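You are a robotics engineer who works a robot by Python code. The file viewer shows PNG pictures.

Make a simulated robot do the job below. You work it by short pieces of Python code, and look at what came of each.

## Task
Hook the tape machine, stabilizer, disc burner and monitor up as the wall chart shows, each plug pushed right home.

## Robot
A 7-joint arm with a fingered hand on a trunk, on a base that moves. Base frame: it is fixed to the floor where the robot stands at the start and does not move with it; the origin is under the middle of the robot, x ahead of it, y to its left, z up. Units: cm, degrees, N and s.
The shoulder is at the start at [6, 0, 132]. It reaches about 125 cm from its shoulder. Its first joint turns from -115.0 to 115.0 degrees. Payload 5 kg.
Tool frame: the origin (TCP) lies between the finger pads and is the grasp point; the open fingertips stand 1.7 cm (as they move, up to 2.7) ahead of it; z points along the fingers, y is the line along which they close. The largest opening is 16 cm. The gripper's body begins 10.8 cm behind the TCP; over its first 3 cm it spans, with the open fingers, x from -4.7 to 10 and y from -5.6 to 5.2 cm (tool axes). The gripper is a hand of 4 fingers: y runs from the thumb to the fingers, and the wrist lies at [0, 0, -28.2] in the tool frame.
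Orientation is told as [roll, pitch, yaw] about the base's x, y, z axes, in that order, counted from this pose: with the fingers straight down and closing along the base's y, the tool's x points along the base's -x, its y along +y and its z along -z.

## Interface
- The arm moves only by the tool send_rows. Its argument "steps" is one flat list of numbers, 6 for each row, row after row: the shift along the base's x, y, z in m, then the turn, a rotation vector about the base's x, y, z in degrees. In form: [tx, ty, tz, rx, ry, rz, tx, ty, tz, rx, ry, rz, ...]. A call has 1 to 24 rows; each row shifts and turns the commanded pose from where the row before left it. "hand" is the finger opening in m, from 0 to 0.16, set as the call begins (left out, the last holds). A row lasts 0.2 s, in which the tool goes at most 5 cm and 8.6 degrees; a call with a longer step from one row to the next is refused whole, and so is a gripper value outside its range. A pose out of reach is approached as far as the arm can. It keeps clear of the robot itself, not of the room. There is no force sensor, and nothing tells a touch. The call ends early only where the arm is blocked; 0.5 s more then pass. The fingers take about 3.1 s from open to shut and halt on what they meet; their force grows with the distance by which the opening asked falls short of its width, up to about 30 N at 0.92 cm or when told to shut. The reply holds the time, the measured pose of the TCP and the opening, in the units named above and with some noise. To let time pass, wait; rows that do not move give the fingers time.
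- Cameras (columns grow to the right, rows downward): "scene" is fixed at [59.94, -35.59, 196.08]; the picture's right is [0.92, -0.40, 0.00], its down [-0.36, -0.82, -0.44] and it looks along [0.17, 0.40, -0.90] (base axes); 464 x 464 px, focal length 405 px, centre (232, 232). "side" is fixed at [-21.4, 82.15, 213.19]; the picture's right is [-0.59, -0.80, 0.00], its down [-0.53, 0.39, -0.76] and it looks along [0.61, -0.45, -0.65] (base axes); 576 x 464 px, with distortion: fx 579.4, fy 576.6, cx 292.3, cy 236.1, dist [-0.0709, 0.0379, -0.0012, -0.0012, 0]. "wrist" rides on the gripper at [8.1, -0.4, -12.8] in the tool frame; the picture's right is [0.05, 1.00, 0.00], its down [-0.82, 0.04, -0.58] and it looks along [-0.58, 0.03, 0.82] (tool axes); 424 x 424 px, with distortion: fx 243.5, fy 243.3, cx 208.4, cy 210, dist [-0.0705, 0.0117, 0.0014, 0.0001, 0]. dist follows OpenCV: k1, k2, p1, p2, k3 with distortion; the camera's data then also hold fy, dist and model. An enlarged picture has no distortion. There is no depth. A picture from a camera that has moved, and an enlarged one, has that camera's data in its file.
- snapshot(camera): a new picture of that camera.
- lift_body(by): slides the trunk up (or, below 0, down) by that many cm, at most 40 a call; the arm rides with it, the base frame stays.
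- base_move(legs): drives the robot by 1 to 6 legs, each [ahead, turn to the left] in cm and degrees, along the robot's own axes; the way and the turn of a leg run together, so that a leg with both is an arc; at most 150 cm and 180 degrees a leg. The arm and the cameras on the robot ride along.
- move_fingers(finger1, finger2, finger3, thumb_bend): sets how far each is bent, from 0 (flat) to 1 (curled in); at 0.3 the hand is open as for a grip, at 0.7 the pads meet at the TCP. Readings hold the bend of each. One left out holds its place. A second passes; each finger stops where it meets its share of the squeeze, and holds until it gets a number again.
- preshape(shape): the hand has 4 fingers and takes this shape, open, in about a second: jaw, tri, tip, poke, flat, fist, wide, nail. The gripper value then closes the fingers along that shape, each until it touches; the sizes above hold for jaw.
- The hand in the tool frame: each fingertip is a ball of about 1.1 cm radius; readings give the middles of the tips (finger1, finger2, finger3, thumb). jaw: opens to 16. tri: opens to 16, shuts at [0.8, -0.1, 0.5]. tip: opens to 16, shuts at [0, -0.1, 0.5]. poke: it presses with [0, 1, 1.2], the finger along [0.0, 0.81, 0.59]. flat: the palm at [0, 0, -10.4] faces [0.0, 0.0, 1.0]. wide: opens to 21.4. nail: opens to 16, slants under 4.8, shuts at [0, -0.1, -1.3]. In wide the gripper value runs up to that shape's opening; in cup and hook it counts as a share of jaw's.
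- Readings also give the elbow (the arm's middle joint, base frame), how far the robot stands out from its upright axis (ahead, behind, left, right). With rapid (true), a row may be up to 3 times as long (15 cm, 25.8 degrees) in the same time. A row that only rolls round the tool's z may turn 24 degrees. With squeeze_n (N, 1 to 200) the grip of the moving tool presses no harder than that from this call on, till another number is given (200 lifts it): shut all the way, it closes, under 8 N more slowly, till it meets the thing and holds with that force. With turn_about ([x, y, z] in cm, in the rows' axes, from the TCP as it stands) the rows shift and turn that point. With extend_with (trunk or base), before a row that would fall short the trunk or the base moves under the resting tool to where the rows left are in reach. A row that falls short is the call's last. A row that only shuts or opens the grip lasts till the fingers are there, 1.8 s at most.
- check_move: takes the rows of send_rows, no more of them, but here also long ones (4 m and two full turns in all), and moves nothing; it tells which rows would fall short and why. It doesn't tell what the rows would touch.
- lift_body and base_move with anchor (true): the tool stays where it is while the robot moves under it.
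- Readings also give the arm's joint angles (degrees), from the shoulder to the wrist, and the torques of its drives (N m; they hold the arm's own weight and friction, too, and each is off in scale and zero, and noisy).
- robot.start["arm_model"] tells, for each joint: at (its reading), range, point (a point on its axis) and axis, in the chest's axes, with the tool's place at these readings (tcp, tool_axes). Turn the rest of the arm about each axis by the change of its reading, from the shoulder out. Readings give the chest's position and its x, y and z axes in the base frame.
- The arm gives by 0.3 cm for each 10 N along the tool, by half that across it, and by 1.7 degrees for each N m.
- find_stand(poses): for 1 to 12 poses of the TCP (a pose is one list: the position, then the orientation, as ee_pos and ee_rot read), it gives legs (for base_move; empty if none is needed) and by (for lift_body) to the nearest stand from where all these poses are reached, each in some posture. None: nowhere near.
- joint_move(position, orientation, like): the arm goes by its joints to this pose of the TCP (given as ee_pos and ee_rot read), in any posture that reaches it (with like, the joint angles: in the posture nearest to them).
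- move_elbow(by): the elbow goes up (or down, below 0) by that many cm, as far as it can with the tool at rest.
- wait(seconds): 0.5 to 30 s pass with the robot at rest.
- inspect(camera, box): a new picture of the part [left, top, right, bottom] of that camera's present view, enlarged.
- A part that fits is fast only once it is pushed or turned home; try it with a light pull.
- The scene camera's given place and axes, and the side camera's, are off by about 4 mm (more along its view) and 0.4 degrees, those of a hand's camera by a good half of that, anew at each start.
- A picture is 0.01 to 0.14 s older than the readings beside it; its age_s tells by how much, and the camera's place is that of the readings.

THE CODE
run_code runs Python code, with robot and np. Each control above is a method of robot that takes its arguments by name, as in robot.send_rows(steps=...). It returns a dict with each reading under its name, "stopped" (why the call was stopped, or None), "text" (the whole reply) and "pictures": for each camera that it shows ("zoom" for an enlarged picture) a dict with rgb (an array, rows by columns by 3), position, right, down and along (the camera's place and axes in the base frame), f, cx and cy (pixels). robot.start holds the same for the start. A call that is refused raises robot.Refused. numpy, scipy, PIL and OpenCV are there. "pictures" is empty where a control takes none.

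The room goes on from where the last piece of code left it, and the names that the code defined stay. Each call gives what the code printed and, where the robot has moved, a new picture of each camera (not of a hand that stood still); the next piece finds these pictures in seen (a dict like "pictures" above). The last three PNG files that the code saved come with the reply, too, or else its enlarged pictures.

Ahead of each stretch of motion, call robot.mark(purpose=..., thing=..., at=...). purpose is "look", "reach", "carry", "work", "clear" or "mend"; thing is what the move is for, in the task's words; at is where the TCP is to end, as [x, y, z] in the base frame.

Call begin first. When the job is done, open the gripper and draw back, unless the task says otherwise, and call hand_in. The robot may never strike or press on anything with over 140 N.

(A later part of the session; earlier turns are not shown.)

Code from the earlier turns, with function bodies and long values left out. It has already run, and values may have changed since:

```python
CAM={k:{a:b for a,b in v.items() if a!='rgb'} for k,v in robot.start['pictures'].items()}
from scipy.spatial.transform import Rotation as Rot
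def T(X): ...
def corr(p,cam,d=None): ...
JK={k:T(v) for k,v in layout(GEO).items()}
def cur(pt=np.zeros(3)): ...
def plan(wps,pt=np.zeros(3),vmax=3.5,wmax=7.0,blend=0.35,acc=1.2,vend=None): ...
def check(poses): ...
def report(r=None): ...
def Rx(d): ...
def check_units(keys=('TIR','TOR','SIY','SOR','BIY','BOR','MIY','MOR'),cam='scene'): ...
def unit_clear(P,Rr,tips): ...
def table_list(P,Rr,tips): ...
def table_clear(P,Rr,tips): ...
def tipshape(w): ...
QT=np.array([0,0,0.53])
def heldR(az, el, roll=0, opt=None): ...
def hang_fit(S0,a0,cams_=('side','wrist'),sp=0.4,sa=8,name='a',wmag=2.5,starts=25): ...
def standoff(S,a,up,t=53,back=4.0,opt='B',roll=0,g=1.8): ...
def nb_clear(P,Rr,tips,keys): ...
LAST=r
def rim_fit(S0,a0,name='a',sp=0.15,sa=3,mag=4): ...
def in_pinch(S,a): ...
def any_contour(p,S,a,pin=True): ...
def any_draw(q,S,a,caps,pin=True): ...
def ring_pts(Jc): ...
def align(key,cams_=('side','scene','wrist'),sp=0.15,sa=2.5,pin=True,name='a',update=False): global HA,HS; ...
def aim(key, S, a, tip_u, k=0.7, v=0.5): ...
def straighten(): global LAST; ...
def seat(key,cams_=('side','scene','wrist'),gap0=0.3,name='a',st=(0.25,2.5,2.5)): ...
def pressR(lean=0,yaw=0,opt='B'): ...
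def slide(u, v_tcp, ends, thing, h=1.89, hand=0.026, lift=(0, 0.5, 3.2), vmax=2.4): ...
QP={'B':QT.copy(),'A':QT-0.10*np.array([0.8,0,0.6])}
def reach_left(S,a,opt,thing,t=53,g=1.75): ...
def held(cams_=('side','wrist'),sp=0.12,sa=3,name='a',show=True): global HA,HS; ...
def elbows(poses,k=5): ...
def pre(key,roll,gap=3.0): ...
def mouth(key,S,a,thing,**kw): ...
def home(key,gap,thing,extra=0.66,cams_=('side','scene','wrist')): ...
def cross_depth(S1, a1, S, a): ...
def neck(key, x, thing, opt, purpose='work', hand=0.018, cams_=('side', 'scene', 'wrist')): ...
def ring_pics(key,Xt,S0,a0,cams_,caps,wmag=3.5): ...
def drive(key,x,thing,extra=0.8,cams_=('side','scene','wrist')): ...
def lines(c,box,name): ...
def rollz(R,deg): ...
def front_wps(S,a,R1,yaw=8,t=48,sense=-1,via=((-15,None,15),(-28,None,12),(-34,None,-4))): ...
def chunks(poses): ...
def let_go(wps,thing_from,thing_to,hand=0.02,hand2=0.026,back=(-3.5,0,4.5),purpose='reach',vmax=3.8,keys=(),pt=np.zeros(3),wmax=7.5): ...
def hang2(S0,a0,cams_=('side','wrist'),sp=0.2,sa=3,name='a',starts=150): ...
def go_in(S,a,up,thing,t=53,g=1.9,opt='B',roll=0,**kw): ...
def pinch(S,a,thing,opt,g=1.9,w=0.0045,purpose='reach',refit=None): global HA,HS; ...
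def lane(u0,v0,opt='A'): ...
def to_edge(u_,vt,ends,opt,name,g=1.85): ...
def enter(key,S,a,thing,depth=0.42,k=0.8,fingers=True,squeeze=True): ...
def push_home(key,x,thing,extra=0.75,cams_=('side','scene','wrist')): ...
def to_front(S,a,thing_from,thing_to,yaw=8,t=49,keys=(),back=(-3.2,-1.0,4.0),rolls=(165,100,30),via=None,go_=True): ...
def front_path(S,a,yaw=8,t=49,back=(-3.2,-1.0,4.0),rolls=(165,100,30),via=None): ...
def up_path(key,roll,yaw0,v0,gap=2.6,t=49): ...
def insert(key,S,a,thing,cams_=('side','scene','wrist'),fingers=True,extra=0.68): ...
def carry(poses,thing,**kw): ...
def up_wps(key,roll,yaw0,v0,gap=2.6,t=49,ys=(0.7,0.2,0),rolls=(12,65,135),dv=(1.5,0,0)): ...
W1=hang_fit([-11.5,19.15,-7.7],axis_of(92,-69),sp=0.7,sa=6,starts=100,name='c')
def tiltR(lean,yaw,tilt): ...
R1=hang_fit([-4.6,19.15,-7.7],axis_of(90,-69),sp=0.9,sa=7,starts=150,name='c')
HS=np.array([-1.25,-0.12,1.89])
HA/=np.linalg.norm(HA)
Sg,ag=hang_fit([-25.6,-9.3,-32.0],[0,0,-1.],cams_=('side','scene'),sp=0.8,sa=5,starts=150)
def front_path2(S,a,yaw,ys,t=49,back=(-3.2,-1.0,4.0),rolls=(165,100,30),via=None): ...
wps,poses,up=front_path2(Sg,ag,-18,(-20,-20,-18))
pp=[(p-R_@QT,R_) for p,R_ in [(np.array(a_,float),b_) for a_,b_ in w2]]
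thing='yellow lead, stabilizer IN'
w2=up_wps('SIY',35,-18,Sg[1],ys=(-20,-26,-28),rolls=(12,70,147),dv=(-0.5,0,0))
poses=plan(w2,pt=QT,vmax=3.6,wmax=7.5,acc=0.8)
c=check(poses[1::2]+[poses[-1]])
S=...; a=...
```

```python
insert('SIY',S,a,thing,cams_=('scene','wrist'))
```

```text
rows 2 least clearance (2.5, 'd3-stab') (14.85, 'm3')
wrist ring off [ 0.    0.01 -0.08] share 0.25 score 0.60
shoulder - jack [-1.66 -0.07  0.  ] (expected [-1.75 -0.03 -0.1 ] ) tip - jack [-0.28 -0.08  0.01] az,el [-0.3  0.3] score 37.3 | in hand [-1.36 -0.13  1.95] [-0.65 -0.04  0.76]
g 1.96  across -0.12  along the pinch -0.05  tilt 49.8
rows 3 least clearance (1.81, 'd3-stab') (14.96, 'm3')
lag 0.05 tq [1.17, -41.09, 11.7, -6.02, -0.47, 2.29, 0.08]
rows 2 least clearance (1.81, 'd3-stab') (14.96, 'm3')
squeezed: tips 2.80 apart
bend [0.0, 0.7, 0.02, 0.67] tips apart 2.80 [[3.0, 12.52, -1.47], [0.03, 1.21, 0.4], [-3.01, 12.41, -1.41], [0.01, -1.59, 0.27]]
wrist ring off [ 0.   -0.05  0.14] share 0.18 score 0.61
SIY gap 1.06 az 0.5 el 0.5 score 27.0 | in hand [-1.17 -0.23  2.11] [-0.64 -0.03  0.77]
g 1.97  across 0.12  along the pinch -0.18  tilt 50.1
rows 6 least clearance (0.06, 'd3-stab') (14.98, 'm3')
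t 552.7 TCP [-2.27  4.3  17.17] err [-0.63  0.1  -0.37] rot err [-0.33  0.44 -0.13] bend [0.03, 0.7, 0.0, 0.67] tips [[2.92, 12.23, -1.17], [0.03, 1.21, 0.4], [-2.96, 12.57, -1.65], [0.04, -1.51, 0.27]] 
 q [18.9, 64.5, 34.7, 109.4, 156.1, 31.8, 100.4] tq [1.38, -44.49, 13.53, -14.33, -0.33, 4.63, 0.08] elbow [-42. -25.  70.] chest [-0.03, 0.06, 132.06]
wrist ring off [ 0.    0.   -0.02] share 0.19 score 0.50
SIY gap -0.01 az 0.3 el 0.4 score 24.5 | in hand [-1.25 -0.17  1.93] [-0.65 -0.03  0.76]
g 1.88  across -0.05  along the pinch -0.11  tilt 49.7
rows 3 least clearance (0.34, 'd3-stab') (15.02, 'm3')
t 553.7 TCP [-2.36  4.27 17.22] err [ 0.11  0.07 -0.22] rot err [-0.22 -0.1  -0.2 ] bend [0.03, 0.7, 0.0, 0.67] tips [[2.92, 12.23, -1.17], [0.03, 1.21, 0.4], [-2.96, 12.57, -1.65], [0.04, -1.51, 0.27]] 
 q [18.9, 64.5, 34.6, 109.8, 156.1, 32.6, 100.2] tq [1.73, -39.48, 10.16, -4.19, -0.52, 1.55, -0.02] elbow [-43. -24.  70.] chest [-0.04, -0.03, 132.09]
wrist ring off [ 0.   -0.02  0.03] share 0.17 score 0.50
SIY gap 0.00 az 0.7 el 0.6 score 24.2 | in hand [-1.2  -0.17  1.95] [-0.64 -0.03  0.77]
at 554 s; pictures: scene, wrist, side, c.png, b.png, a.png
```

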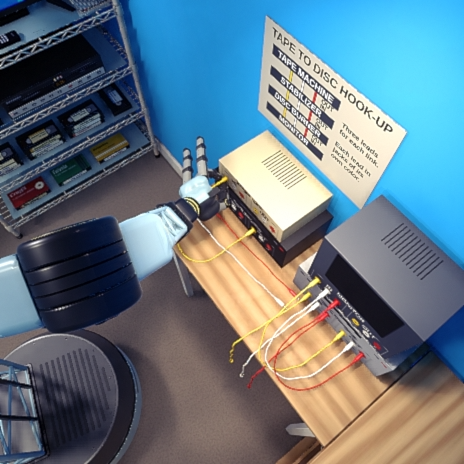

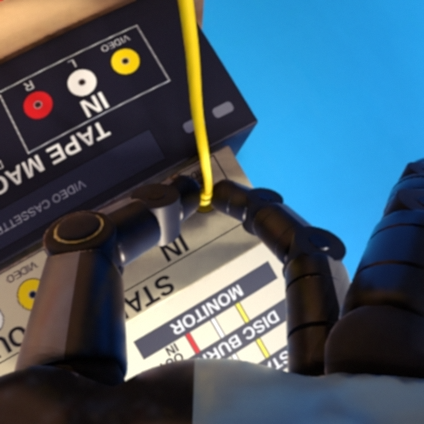

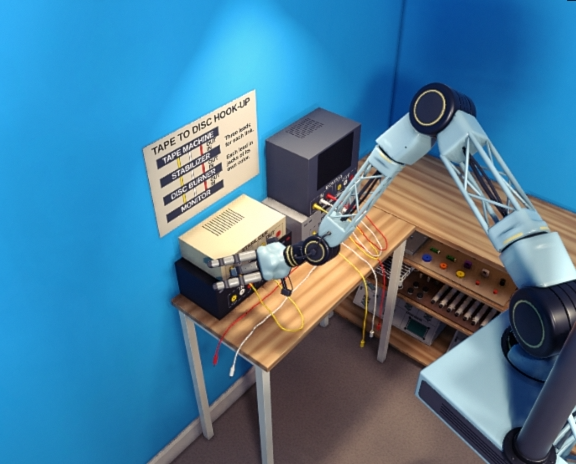

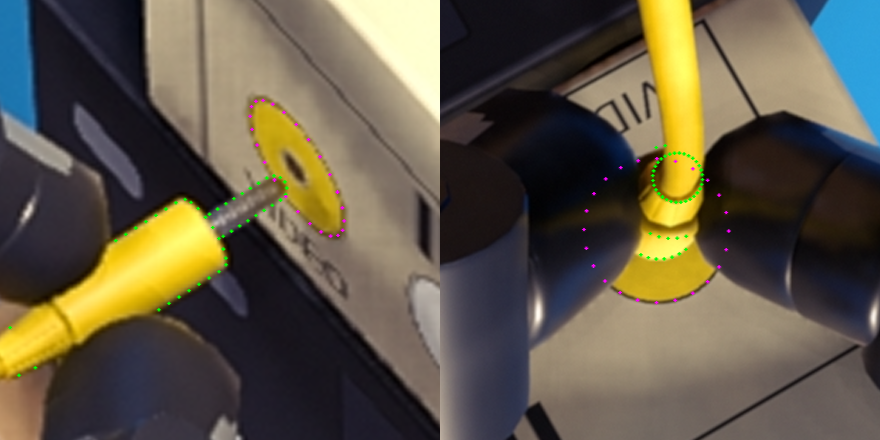

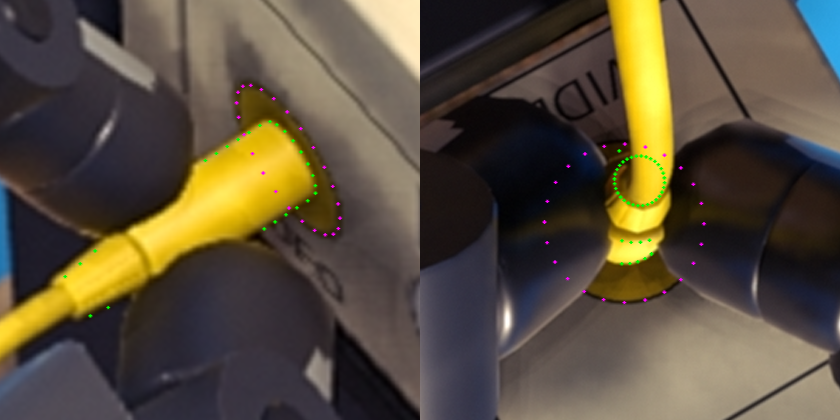

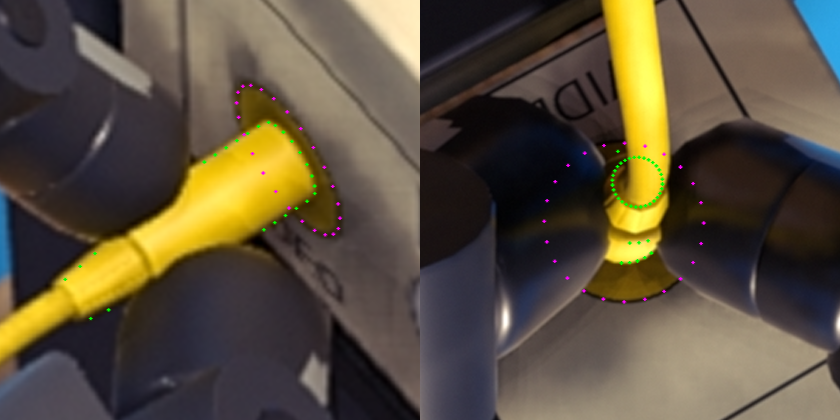

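```python
print(W1,R1)
S1,a1=hang_fit(np.array(W1[0]),W1[1],cams_=('side',),sp=0.2,sa=4,name='a',starts=60)
S2,a2=hang_fit(np.array(R1[0]),R1[1],cams_=('side',),sp=0.2,sa=4,name='b',starts=60)
```

```text
(array([-11.7,  19.1,  -7.7]), array([-0.01,  0.4 , -0.91])) (array([-5.06, 19.15, -7.63]), array([-0.03,  0.37, -0.93]))
plug: shoulder [ -9.77  17.36 -11.42] az,el [ 96.9 -63.9] score 33.9
plug: shoulder [-4.92 19.   -7.99] az,el [ 95.2 -68.7] score 34.4
at 554 s; pictures: a.png, b.png
```

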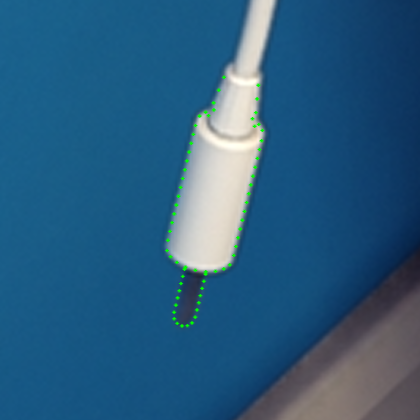

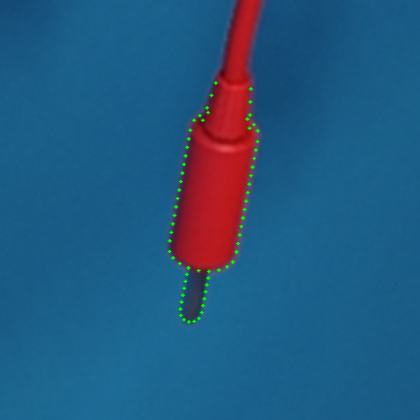

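```python
check_units()
S1,a1=hang_fit(np.array(W1[0]),W1[1],cams_=('side','scene'),sp=0.2,sa=4,name='a',starts=60)
```

```text
TIR (array([-0.01,  0.01]), np.float64(0.99)); TOR (array([-0.  ,  0.01]), np.float64(0.98)); SIY None; SOR (array([ 0.  , -0.01]), np.float64(1.0)); BIY (array([ 0.02, -0.01]), np.float64(0.82)); BOR (array([ 0.  , -0.02]), np.float64(0.81)); MIY (array([0.01, 0.02]), np.float64(0.79)); MOR (array([-0.  , -0.02]), np.float64(1.0)); 
plug: shoulder [ -9.65  17.25 -11.64] az,el [ 97.1 -63.8] score 33.9
at 554 s; pictures: a.png
```

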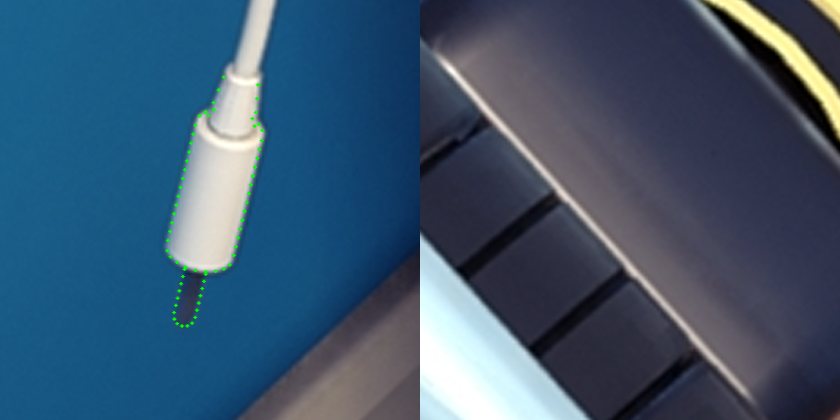

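```python
S1,a1=np.array(W1[0]),np.array(W1[1]); a1=a1/np.linalg.norm(a1)
def left_wps(S,a,first,t=53,g=1.9):
    err=np.array([0.03,-0.03,-0.15])
    Pg,Rg=standoff(S,a,(0,1,0),t,3.5,'A',0,g); M,_=standoff(S,a,(0,1,0),t,0,'A',0,g)
    return first+[(Pg+[0,1.2,7.0],Rot.from_euler('z',-12,degrees=True).as_matrix()@Rg),(Pg-err,Rg),(M-err,Rg)]
wps=left_wps(S1,a1,[((-13,14,21),tiltR(22,50,-5))])
ptA=QP['A']+[0,-0.1,0]
P,Rr=cur(ptA); poses=plan([(P+np.array([-3.2,-1.3,4.0]),Rr)]+wps,pt=ptA,vmax=3.8,wmax=7.5,acc=0.9)
elbows(poses,3); print(check(poses[1::2]+[poses[-1]]),len(poses))
tp=tipshape(2.0)
print([ (unit_clear(p,R_,tp),table_clear(p,R_,tp)) for p,R_ in poses[::3]+[poses[-1]]])
print(QP)
```

```text
[ 20.  64.  35. 111. 156.  32. 101.] 0.0 elbow [-43. -25.  71.]
[ 21.  57.  35. 116. 153.  28.  99.] 0.0 elbow [-45. -24.  76.]
[ 15.  51.  32. 115. 148.  15.  93.] 0.0 elbow [-46. -19.  80.]
[  7.  48.  30. 113. 143.   1.  87.] 0.0 elbow [-45. -13.  83.]
[ -1.  49.  28. 107. 138. -15.  81.] 0.0 elbow [-43.  -8.  82.]
[-11.  59.  27.  94. 135. -35.  73.] 0.0 elbow [-38.  -2.  74.]
[-20.  72.  25.  78. 132. -51.  61.] 0.0 elbow [-35.   6.  64.]
[-20.  78.  23.  75. 127. -46.  56.] 0.0 elbow [-34.   6.  58.]
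[-20.  78.  23.  75. 126. -45.  56.] 0.0 elbow [-34.   6.  58.]
every row is in reach
fingertips at the last pose, as now bent (base frame): [[59.1, 30.8, 76.5], [69.1, 35.9, 74.2], [57.3, 36.4, 75.5], [71.8, 36.6, 74.3]] 23
[((1.2, 'd3-stab'), (15.25, 'm3')), ((4.66, 'd3-stab'), (18.83, 'd3')), ((6.54, 'd3-stab'), (19.28, 'd3')), ((8.15, 'm3-stab'), (19.59, 'd3')), ((8.93, 'm3-stab'), (17.45, 'd1')), ((8.75, 'm3-tape'), (10.52, 'd3')), ((9.72, 'p3-tape'), (4.4, 'd3')), ((9.3, 'p3-tape'), (0.95, 'd0')), ((9.16, 'p3-tape'), (0.77, 'm0'))]
{'B': array([0.  , 0.  , 0.53]), 'A': array([-0.04,  0.  ,  0.5 ])}
at 554 s; pictures: scene, wrist, side
```

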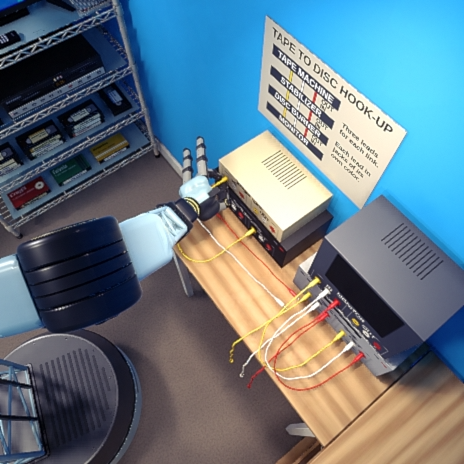

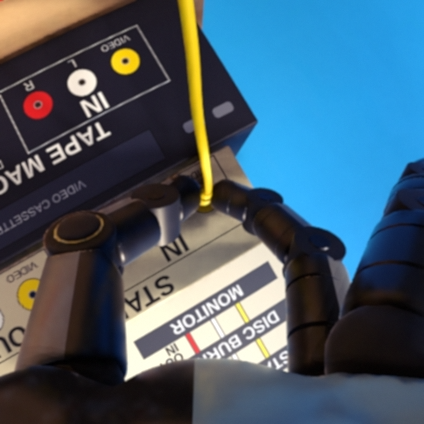

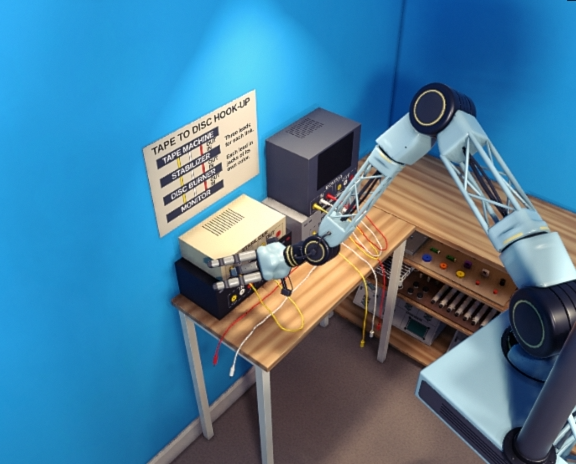

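```python
print(table_list(*poses[-1],tipshape(2.6))[:4]); print(tipshape(2.6))
r=let_go(wps,'yellow lead, stabilizer IN','plug of the white lead',hand=0.026,back=(-3.2,-1.3,4.0),keys=('SIY',),pt=ptA)
S,a=rim_fit(S1,a1,sp=0.3,sa=3); S=cross_depth(S1,a1,S,a); in_pinch(S,a)
```

```text
[(0.77, 'm0'), (0.78, 'd0'), (1.99, 'p0'), (3.16, 'm3')]
[[3, 12.4, -1.5], [0, 2.4000000000000004, 0.6], [-3, 12.4, -1.5], [0, -2.6, 0.45]]
rows 23 units (2.17, 'd3-stab') table (0.77, 'm0') plugs (np.float64(0.65), 'd3-SIY')
opened to 2.69 [0.02, 0.64, 0.01, 0.63]
t 560.4 TCP [-11.76  18.55  -5.55] err [ 0.06  0.11 -0.24] rot err [-0.24 -0.36  0.1 ] bend [0.02, 0.64, 0.01, 0.63] tips [[2.99, 12.49, -1.53], [0.02, 2.37, 0.58], [-3.01, 12.46, -1.49], [-0.03, -2.62, 0.42]] 
 q [-19.0, 79.0, 24.7, 74.9, 123.2, -46.5, 58.1] tq [0.91, -48.14, 7.26, -7.97, -0.32, -0.43, 0.02] elbow [-33.   5.  57.] chest [-0.03, -0.04, 131.75]
rims: shoulder [-11.71  19.09  -7.7 ] az,el [ 93.1 -65.6] score 23.8
crossed [-11.72  19.1   -7.71] [0.0, 0.0]
g 1.76  across 0.06  along the pinch -0.10  tilt 52.3
at 560 s; pictures: scene, wrist, side, a.png
```

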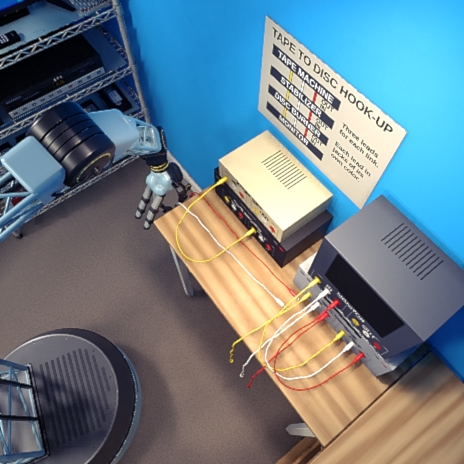

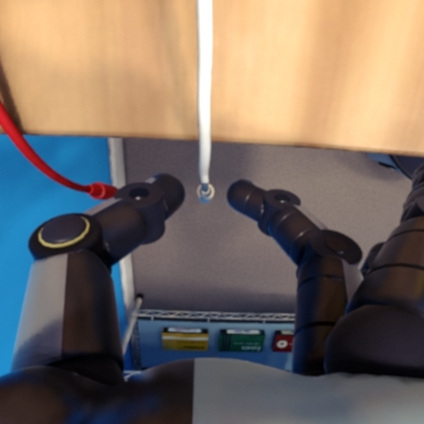

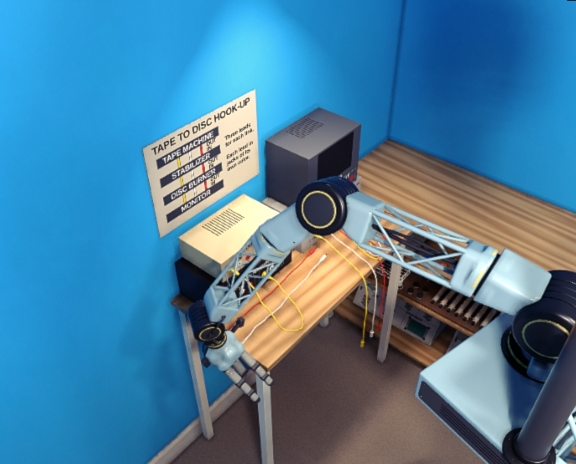

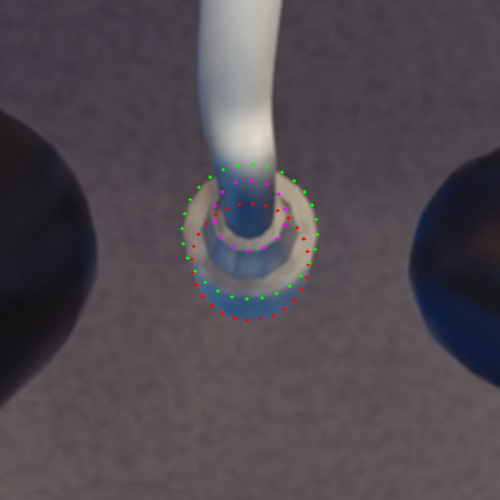

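```python
thing='white lead, tape machine OUT'
r=pinch(S,a,thing,'A',g=1.93)
S_,a_=held(cams_=('wrist',),sp=0.08,sa=2)
u=-12
wA=[((u,22,2),heldR(88,-55)),((u,23,14),heldR(82,-30)),((u-0.5,25,34),heldR(75,-25)),((u-2,26,52),heldR(65,-25))]
Pf,Rf=pre('TOW',31,2.6)
wB=[((-24,16,54),heldR(35,-25)),((-25,-3,54),heldR(12,-25,8)),((-24,-13,50),heldR(0,-25,10)),((-22,-13.2,24),heldR(0,-8,16)),(Pf+[-3.2,-0.6,2.6],Rf),(Pf,Rf)]
poses=plan(wA+wB,pt=QT,vmax=3.8,wmax=7,acc=0.8)
elbows(poses,4); print(check(poses[2::3]+[poses[-1]]),len(poses))
```

```text
rows 1 least clearance (8.9, 'p3-tape') (0.61, 'm0')
shifted [ 0.01 -0.17  0.1 ]
rims: shoulder [-11.75  19.09  -7.72] az,el [ 94.8 -65.3] score 21.8
g 1.97  across -0.04  along the pinch -0.09  tilt 52.0
rows 4 least clearance (8.9, 'p3-tape') (0.61, 'm0')
closed: tips 2.80 apart, width 0.9 [0.22, 0.69, 0.19, 0.68]
held: shoulder [-1.29 -0.12  2.03] axis [-0.61 -0.04  0.79] score 9.0 | world [-11.67  19.13  -7.72] [ 84.4 -65.6] g 1.98  across -0.10  along the pinch -0.04  tilt 52.3
[-18.  78.  26.  76. 124. -46.  57.] 0.0 elbow [-33.   4.  59.]
[ -8.  70.  35.  86. 128. -40.  51.] 0.0 elbow [-35.  -4.  66.]
[  9.  64.  51.  96. 137. -33.  46.] 0.0 elbow [-39. -16.  71.]
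[ 14.  54.  60. 100. 144. -37.  51.] 0.0 elbow [-44. -18.  80.]
[ 18.  42.  67.  99. 152. -43.  58.] 0.0 elbow [-51. -16.  88.]
[ 36.  20.  73. 116. 164. -33.  75.] 0.0 elbow [-68. -13.  98.]
[ 68.  18.  91. 123. 164. -32.  87.] 0.0 elbow [-76. -16.  99.]
[ 72.  20.  81. 124. 162. -27.  94.] 0.0 elbow [-77. -19.  99.]
[ 48.  27.  48. 133. 156.   4.  95.] 0.0 elbow [-68. -22.  95.]
[ 37.  48.  32. 131. 156.  30.  85.] 0.0 elbow [-56. -31.  83.]
[ 39.  72.  36. 113. 144.  31.  89.] 0.0 elbow [-51. -39.  64.]
[ 38.  81.  38. 102. 139.  28.  91.] 0.0 elbow [-50. -39.  56.]
[ 38.  81.  38. 102. 139.  28.  91.] 0.0 elbow [-50. -39.  56.]
every row is in reach
fingertips at the last pose, as now bent (base frame): [[80.1, 16.7, 87.5], [84.4, 8.9, 85.4], [84.0, 15.7, 92.0], [85.0, 6.4, 84.2]] 45
at 563 s; pictures: scene, wrist, side, b.png, a.png
```

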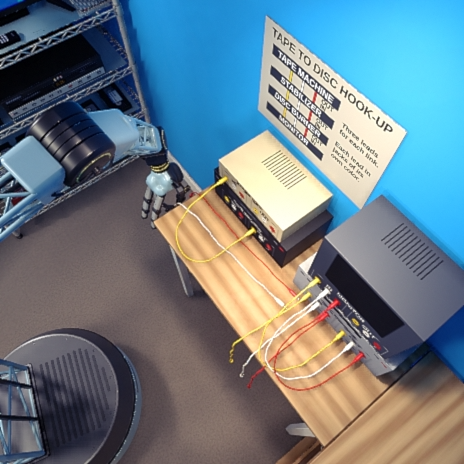

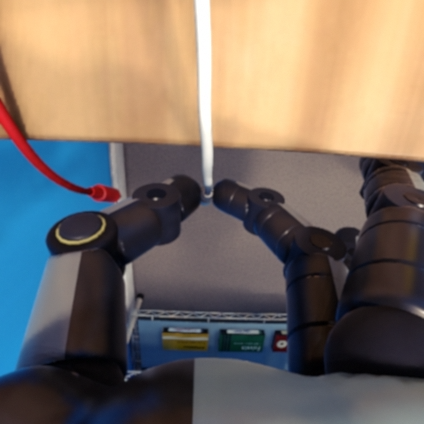

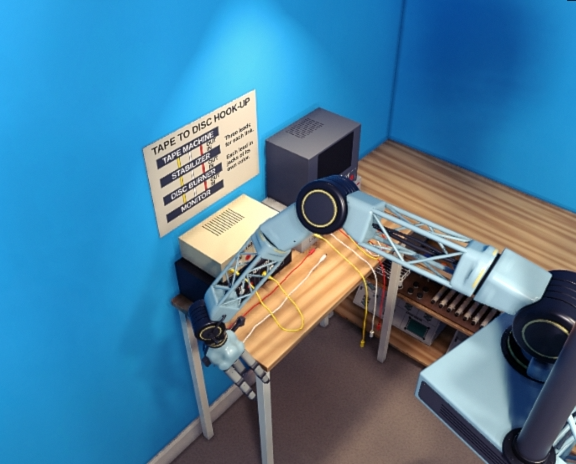

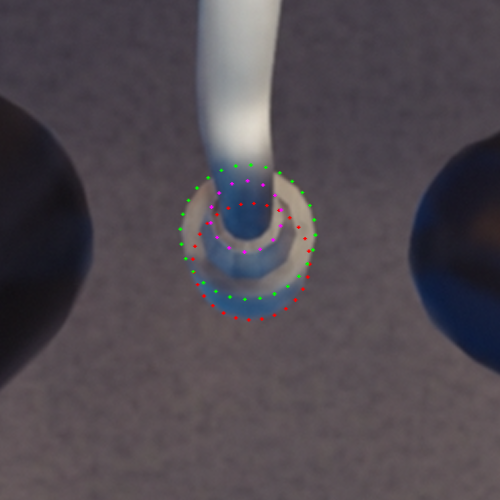

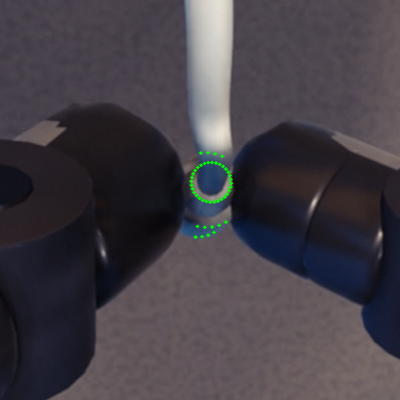

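```python
wA=[((u,22,2),heldR(88,-55)),((u,23,14),heldR(80,-30)),((u-0.5,24,34),heldR(60,-27)),((u-2,25,53),heldR(42,-27))]
wB=[((-25,16,54),heldR(18,-27)),((-25,-3,54),heldR(4,-25,4)),((-24,-13,50),heldR(0,-22,10)),((-22,-13.2,24),heldR(0,-8,16)),(Pf+[-3.2,-0.6,2.6],Rf),(Pf,Rf)]
poses=plan(wA+wB,pt=QT,vmax=3.8,wmax=7,acc=0.8)
elbows(poses,4); c=check(poses[2::3]+[poses[-1]]); print(c,len(poses))
if c.startswith('every'):
    poses=plan(wA,pt=QT,vmax=3.3,wmax=6,acc=0.7)
    r=carry(poses,thing); report(r)
```

```text
[-18.  78.  26.  76. 124. -46.  57.] 0.0 elbow [-33.   4.  59.]
[ -9.  70.  35.  86. 128. -40.  52.] 0.0 elbow [-35.  -3.  66.]
[  8.  62.  49.  98. 137. -30.  52.] 0.0 elbow [-39. -15.  73.]
[ 10.  47.  52. 103. 145. -30.  66.] 0.0 elbow [-46. -14.  84.]
[ 11.  32.  56. 102. 154. -36.  78.] 0.0 elbow [-55. -10.  93.]
[ 25.  11.  61. 117. 164. -33.  95.] 0.0 elbow [-71.  -6. 101.]
[ 69.  11.  92. 124. 164. -31.  98.] 0.0 elbow [-77. -10. 101.]
[ 74.  19.  82. 126. 161. -23.  96.] 0.0 elbow [-78. -18.  99.]
[ 48.  27.  47. 134. 156.   7.  95.] 0.0 elbow [-68. -22.  95.]
[ 37.  48.  33. 131. 156.  30.  85.] 0.0 elbow [-56. -31.  83.]
[ 39.  72.  36. 113. 144.  31.  88.] 0.0 elbow [-51. -39.  64.]
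[ 38.  81.  38. 102. 139.  28.  91.] 0.0 elbow [-50. -39.  56.]
[ 38.  81.  38. 102. 139.  28.  91.] 0.0 elbow [-50. -39.  56.]
every row is in reach
fingertips at the last pose, as now bent (base frame): [[80.1, 16.8, 87.4], [84.4, 8.9, 85.4], [83.9, 15.8, 91.9], [84.9, 6.4, 84.2]] 45
rows 23 least clearance (9.36, 'body-tape') (0.35, 'd0')
width 0.85 tips 2.91
t 568.0 TCP [-14.02  24.81  53.17] err [ 0.15 -0.04 -0.31] rot err [-0.22 -0.07 -0.26] bend [0.27, 0.69, 0.27, 0.68] tips [[2.98, 9.39, 0.4], [-0.03, 1.3, 0.6], [-3.03, 9.48, 0.56], [-0.01, -1.61, 0.4]] 
 q [17.2, 34.3, 67.3, 100.6, 143.2, -43.5, 92.1] tq [0.41, -28.69, 11.12, -14.39, 0.05, 1.1, 0.02] elbow [-55. -13.  92.] chest [0.03, -0.08, 132.04]
at 568 s; pictures: scene, wrist, side
```

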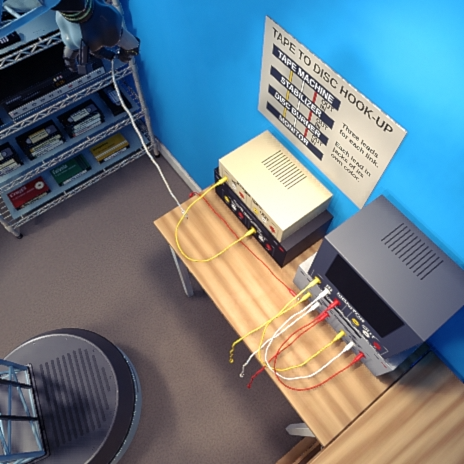

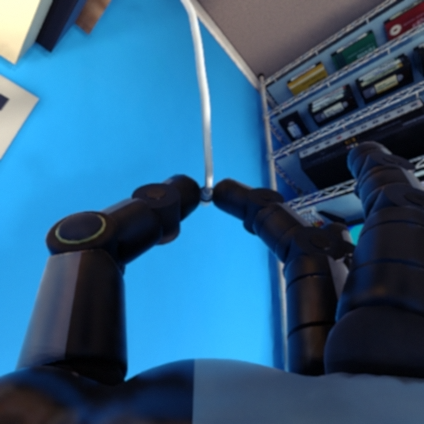

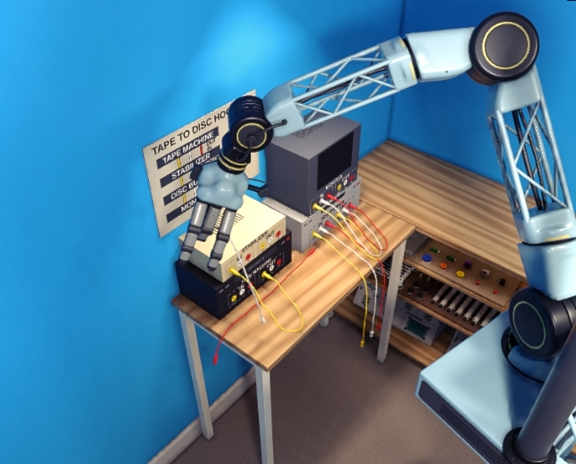

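```python
p1=robot.inspect(camera='side',box=[200,240,320,360])['pictures']['zoom']
p2=robot.inspect(camera='scene',box=[140,160,260,280])['pictures']['zoom']
```

```text
at 573 s; pictures: 1278_zoom.png, 1279_zoom.png
```

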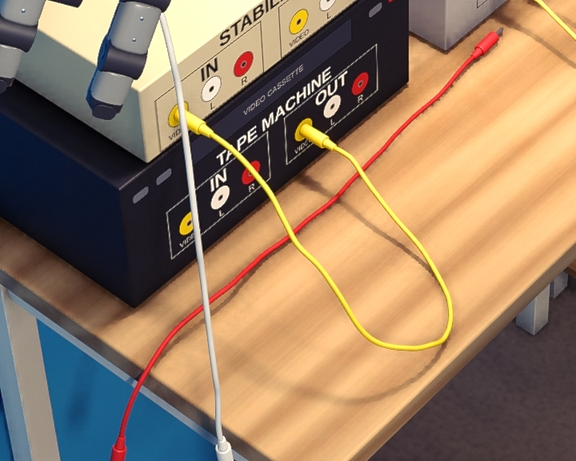

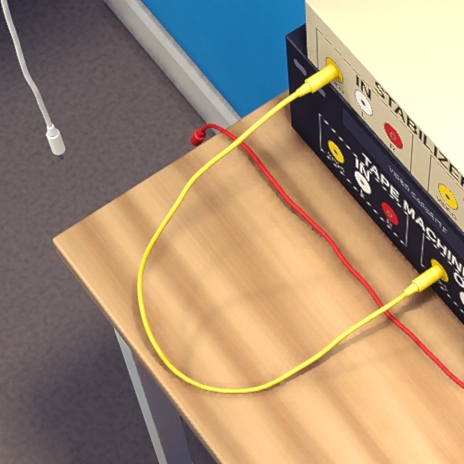

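```python
S_,a_=held(cams_=('wrist',),sp=0.08,sa=2,show=False)
Pf,Rf=pre('TOW',31,2.6)
wB=[((-25,18,54),heldR(18,-27)),((-25.5,-3,54),heldR(4,-25,4)),((-24.5,-13.5,50),heldR(0,-22,10)),((-22,-14,24),heldR(0,-8,16)),(Pf+[-3.2,-0.6,2.6],Rf),(Pf,Rf)]
poses=plan(wB,pt=QT,vmax=3.6,wmax=7,acc=0.7)
c=check(poses[1::2]+[poses[-1]]); print(c,len(poses))
print([nb_clear(p,R_,LAST['fingertips'],('TOY','SIY'))[0] for p,R_ in poses[-6:]])
if c.startswith('every'):
    carry(poses,thing); report()
    S,a=align('TOW',update=True)
```

```text
held: shoulder [-1.25 -0.11  2.07] axis [-0.6  -0.03  0.8 ] score 10.5 | world [-12.53  26.17  51.87] [ 42.4 -27.9] g 1.98  across -0.08  along the pinch -0.06  tilt 53.2
every row is in reach
fingertips at the last pose, as now bent (base frame): [[80.5, 16.4, 87.2], [84.4, 8.9, 85.5], [84.5, 15.1, 91.5], [85.0, 6.3, 84.1]] 31
[(np.float64(7.93), 'd1-TOY'), (np.float64(5.23), 'd1-TOY'), (np.float64(3.32), 'd1-TOY'), (np.float64(2.08), 'd1-TOY'), (np.float64(1.4), 'd1-TOY'), (np.float64(1.12), 'd1-TOY')]
rows 31 least clearance (1.93, 'd2-tape') (2.92, 'm3')
width 0.87 tips 2.91
width 0.87 tips 2.91
t 582.4 TCP [ -4.88 -12.77   5.01] err [ 0.13  0.07 -0.22] rot err [-0.29  0.28 -0.02] bend [0.27, 0.69, 0.27, 0.68] tips [[2.98, 9.39, 0.4], [-0.02, 1.3, 0.51], [-3.03, 9.48, 0.56], [-0.01, -1.61, 0.4]] 
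 q [25.4, 74.1, 22.9, 102.0, 134.9, 38.6, 110.1] tq [0.41, -43.1, 8.53, -4.18, -0.21, 2.14, 0.05] elbow [-44. -31.  62.] chest [-0.04, 0.01, 131.94]
wrist ring off [ 0.   -0.01  0.  ] share 0.32 score 0.59
shoulder - jack [-2.44  0.06 -0.18] (expected [-2.53  0.07 -0.27] ) tip - jack [-1.07  0.03 -0.14] az,el [-1.2  2.1] score 42.5 | in hand [-1.36 -0.08  2.09] [-0.63 -0.03  0.77]
at 584 s; pictures: scene, wrist, side, a.png
```

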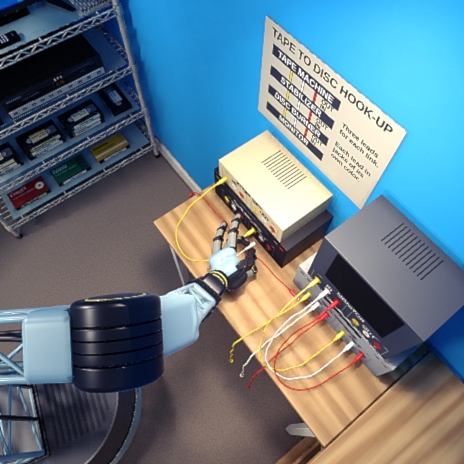

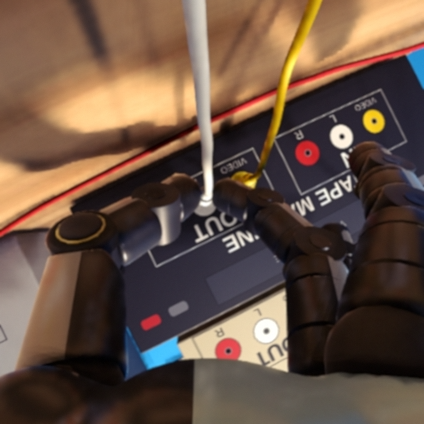

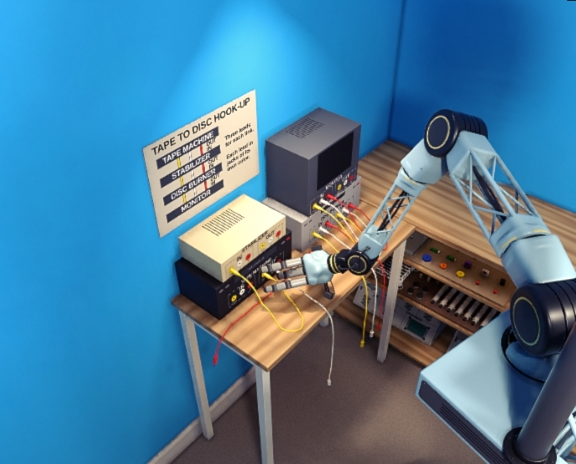

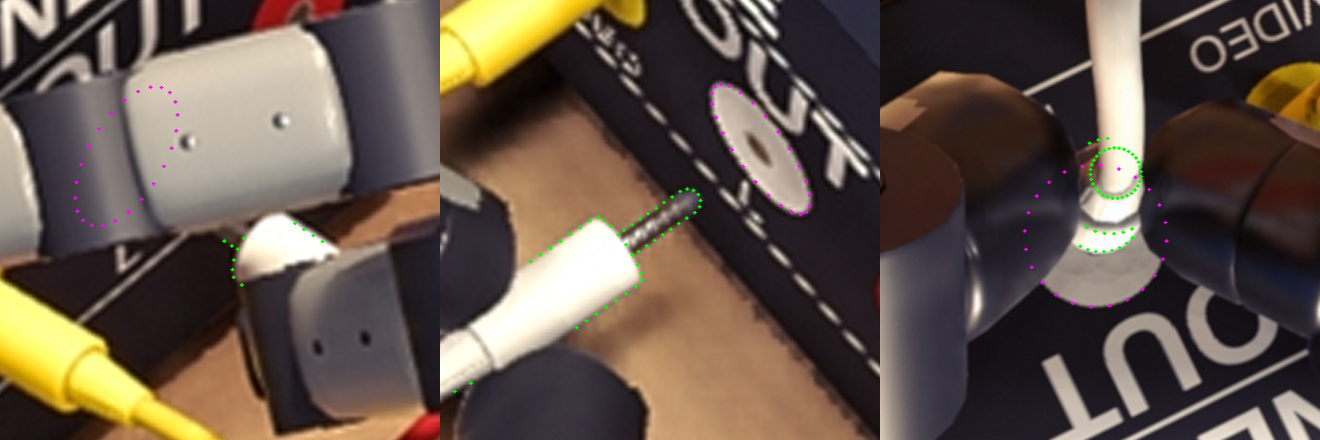

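```python
x=insert('TOW',S,a,thing,cams_=('scene','wrist'))
```

```text
rows 2 least clearance (1.06, 'd2-tape') (3.05, 'm3')
wrist ring off [ 0.   -0.07 -0.06] share 0.28 score 0.63
shoulder - jack [-1.71 -0.06 -0.01] (expected [-1.72 -0.1  -0.09] ) tip - jack [-0.33 -0.09  0.01] az,el [-0.9  0.6] score 34.1 | in hand [-1.41 -0.01  2.06] [-0.64 -0.03  0.77]
g 2.08  across -0.10  along the pinch 0.06  tilt 50.3
rows 3 least clearance (0.31, 'd2-tape') (3.17, 'd3')
lag 0.09 tq [-0.17, -43.59, 9.91, -5.89, -0.14, 2.35, 0.04]
rows 2 least clearance (0.31, 'd2-tape') (3.17, 'd3')
squeezed: tips 2.69 apart
bend [0.02, 0.7, 0.02, 0.68] tips apart 2.69 [[3.03, 12.54, -1.55], [0.08, 1.22, 0.42], [-2.98, 12.41, -1.54], [0.01, -1.47, 0.26]]
wrist ring off [ 0.   -0.08 -0.09] share 0.24 score 0.61
TOW gap 1.05 az -1.8 el -0.6 score 26.2 | in hand [-1.38 -0.04  2.  ] [-0.63 -0.06  0.77]
g 2.01  across -0.15  along the pinch 0.08  tilt 50.9
rows 6 least clearance (0.16, 'd3-tape') (3.27, 'm3')
t 588.9 TCP [ -2.35 -13.     5.09] err [-0.65 -0.15 -0.49] rot err [-0.23  0.77  0.04] bend [0.0, 0.7, 0.0, 0.68] tips [[2.97, 12.58, -1.62], [0.08, 1.22, 0.42], [-3.04, 12.6, -1.65], [0.01, -1.47, 0.26]] 
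 q [25.2, 74.4, 24.6, 97.8, 131.4, 32.7, 114.2] tq [-0.66, -49.88, 15.38, -14.48, 0.34, 5.27, 0.11] elbow [-44. -31.  62.] chest [-0.0, -0.03, 132.06]
wrist ring off [ 0.   -0.09 -0.08] share 0.19 score 0.57
TOW gap 0.01 az -1.4 el -1.7 score 23.8 | in hand [-1.3  -0.    1.99] [-0.62 -0.06  0.78]
g 1.95  across -0.11  along the pinch 0.11  tilt 51.6
rows 3 least clearance (0.44, 'd3-tape') (3.27, 'm3')
t 589.8 TCP [ -2.35 -12.82   5.15] err [ 0.2   0.04 -0.33] rot err [-0.19  0.4  -0.05] bend [0.0, 0.7, 0.0, 0.68] tips [[2.97, 12.58, -1.62], [0.08, 1.22, 0.42], [-3.04, 12.6, -1.65], [0.01, -1.47, 0.26]] 
 q [25.3, 74.4, 24.6, 98.1, 131.8, 33.3, 113.8] tq [0.21, -44.36, 10.73, -5.88, -0.14, 2.73, 0.04] elbow [-44. -31.  62.] chest [-0.04, 0.07, 132.04]
wrist ring off [ 0.    0.02 -0.08] share 0.21 score 0.59
TOW gap 0.02 az -0.8 el -1.3 score 23.0 | in hand [-1.35 -0.12  1.96] [-0.62 -0.05  0.79]
at 590 s; pictures: scene, wrist, side, c.png, b.png, a.png
```

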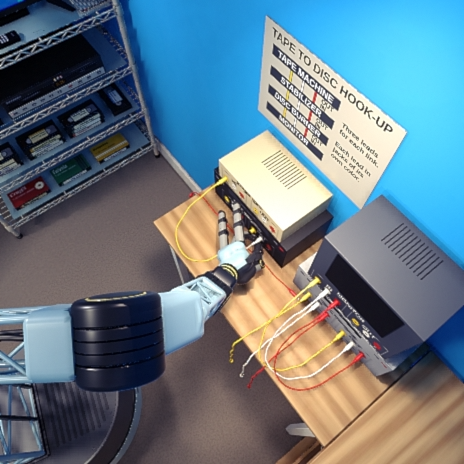

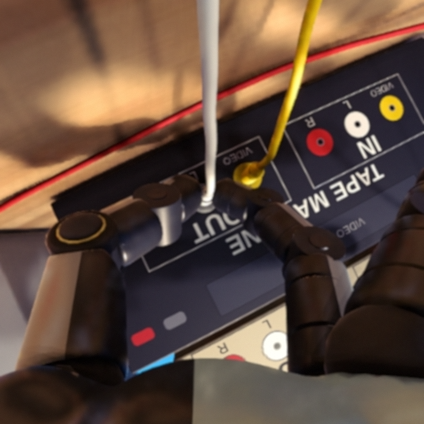

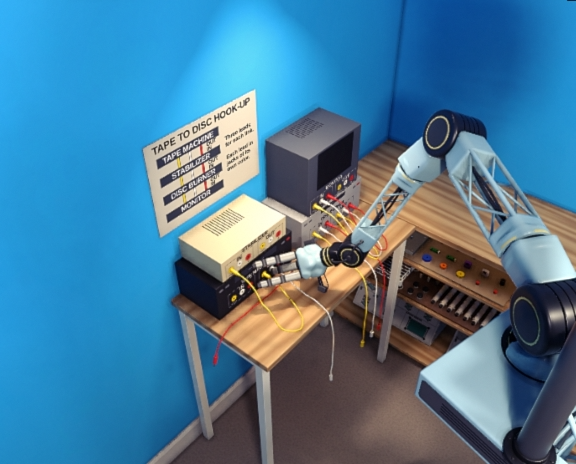

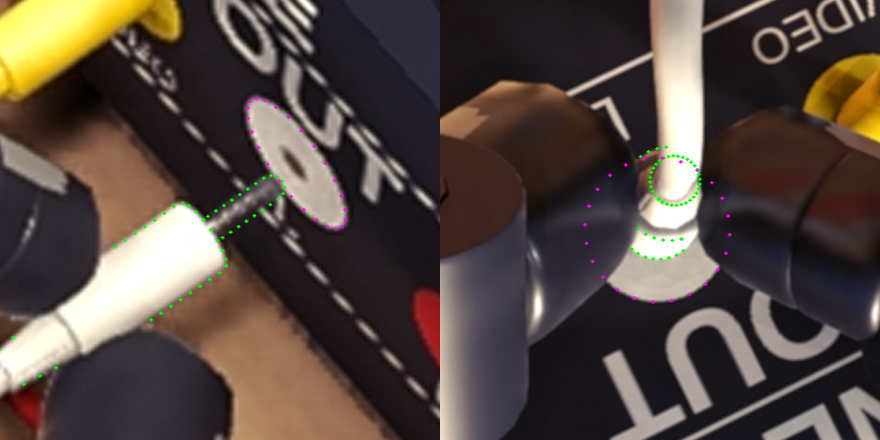

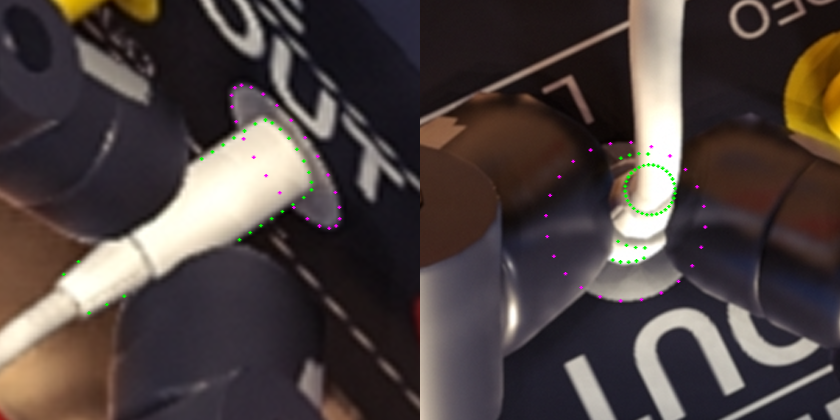

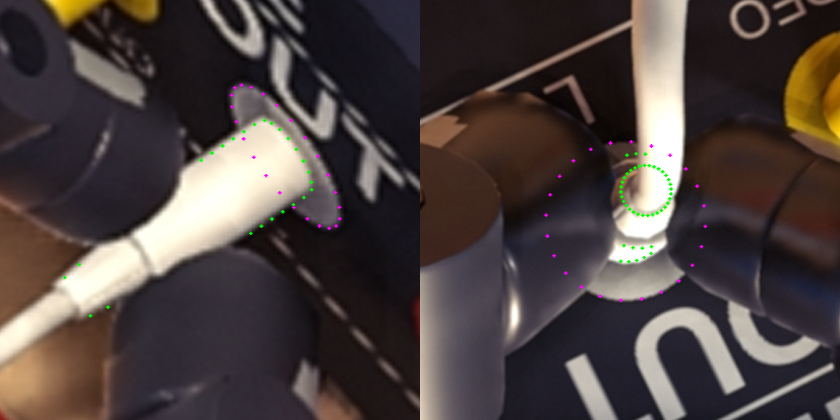

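```python
def on_h(S,h):
    o=T(corr(CAM['side'],'side')['position']); d=S-o; return o+d*(h-o[2])/d[2]
Sg,ag=hang_fit([-25.6,-13,-32.3],[0,0,-1.],cams_=('side',),sp=0.6,sa=4,starts=120)
print(on_h(Sg,-32.3))
Sg2,ag2=hang_fit(on_h(Sg,-32.3),ag,cams_=('side','scene'),sp=0.2,sa=2,starts=40,name='b')
```

```text
plug: shoulder [-25.4  -13.07 -32.77] az,el [-121.2  -87.2] score 27.7
[-25.58 -12.79 -32.3 ]
plug: shoulder [-25.62 -12.75 -32.25] az,el [-157.6  -87. ] score 31.5
at 590 s; pictures: a.png, b.png
```

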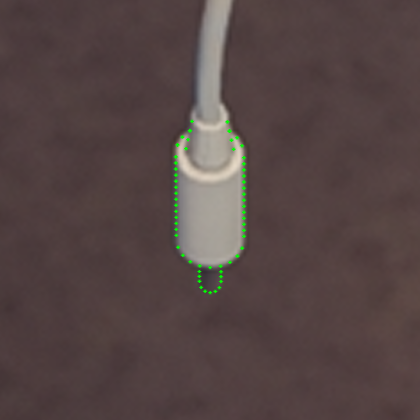

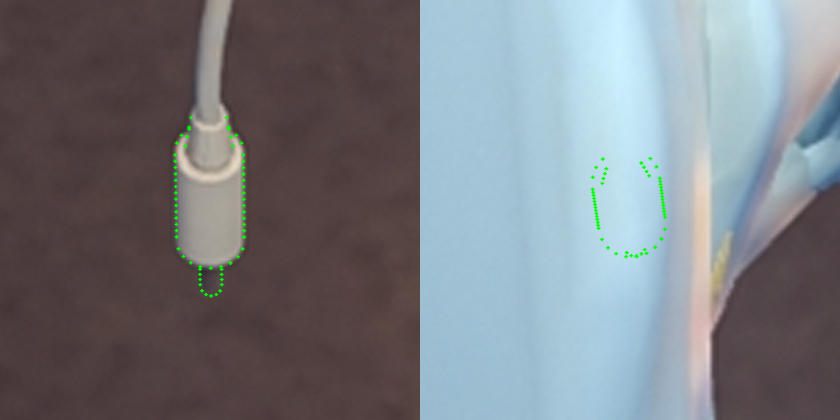

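```python
Sg=np.array([-25.6,-12.8,-32.3]); ag=np.array([-0.03,-0.02,-1.]); ag/=np.linalg.norm(ag)
wps,poses,up=front_path2(Sg,ag,-13,(-18,-16,-13))
c=check(poses[1::2]+[poses[-1]]); print(c,len(poses)); elbows(poses,6)
if c.startswith('every'):
    r=let_go(wps,'white lead, tape machine OUT','free plug of the white lead',back=(-3.2,-1.3,4.0),keys=('TOY','TOW'),pt=ptA)
    S,a=rim_fit(Sg,ag,sp=0.25,sa=3); S=cross_depth(Sg,ag,S,a); in_pinch(S,a)
```

```text
every row is in reach
fingertips at the last pose, as now bent (base frame): [[71.0, -7.9, 53.3], [64.9, 1.7, 49.7], [66.9, -10.1, 49.5], [63.6, 4.1, 49.8]] 38
[ 26.  74.  25. 100. 132.  34. 113.] 0.0 elbow [-44. -31.  62.]
[ 19.  57.  15. 113. 132.  31.  96.] 0.0 elbow [-45. -24.  76.]
[  4.  48.  -3. 125. 135.  37.  60.] 0.0 elbow [-45. -14.  82.]
[ -7.  51. -18. 134. 137.  53.  16.] 0.0 elbow [-42.  -8.  80.]
[-17.  67. -28. 135. 144.  70. -25.] 0.0 elbow [-35.  -1.  68.]
[-25.  93. -29. 119. 157.  77. -54.] 0.0 elbow [-34.   6.  46.]
[-25. 108. -26.  93. 164.  64. -62.] 0.0 elbow [-37.   6.  33.]
[-25. 109. -26.  91. 164.  63. -62.] 0.0 elbow [-37.   6.  32.]
rows 38 units (2.3, 'd3-tape') table (3.42, 'd3') plugs (np.float64(0.37), 'd3-TOW')
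opened to 1.89 [0.0, 0.66, 0.0, 0.65]
t 599.8 TCP [-25.89 -12.78 -29.94] err [-0.09 -0.01 -0.16] rot err [0.09 0.09 0.09] bend [0.01, 0.64, 0.01, 0.64] tips [[2.97, 12.49, -1.45], [-0.05, 2.26, 0.61], [-3.02, 12.45, -1.51], [-0.02, -2.53, 0.43]] 
 q [-23.0, 107.9, -25.1, 91.1, 162.6, 62.5, -63.6] tq [0.76, -36.01, -7.31, 2.81, 0.42, 1.17, -0.08] elbow [-37.   4.  33.] chest [0.1, 0.02, 131.85]
rims: shoulder [-25.68 -12.83 -32.31] az,el [-137.8  -88.1] score 27.4
crossed [-25.68 -12.83 -32.3 ] [0.04, 0.04]
g 2.01  across -0.05  along the pinch 0.05  tilt 49.3
at 600 s; pictures: scene, wrist, side, a.png
```

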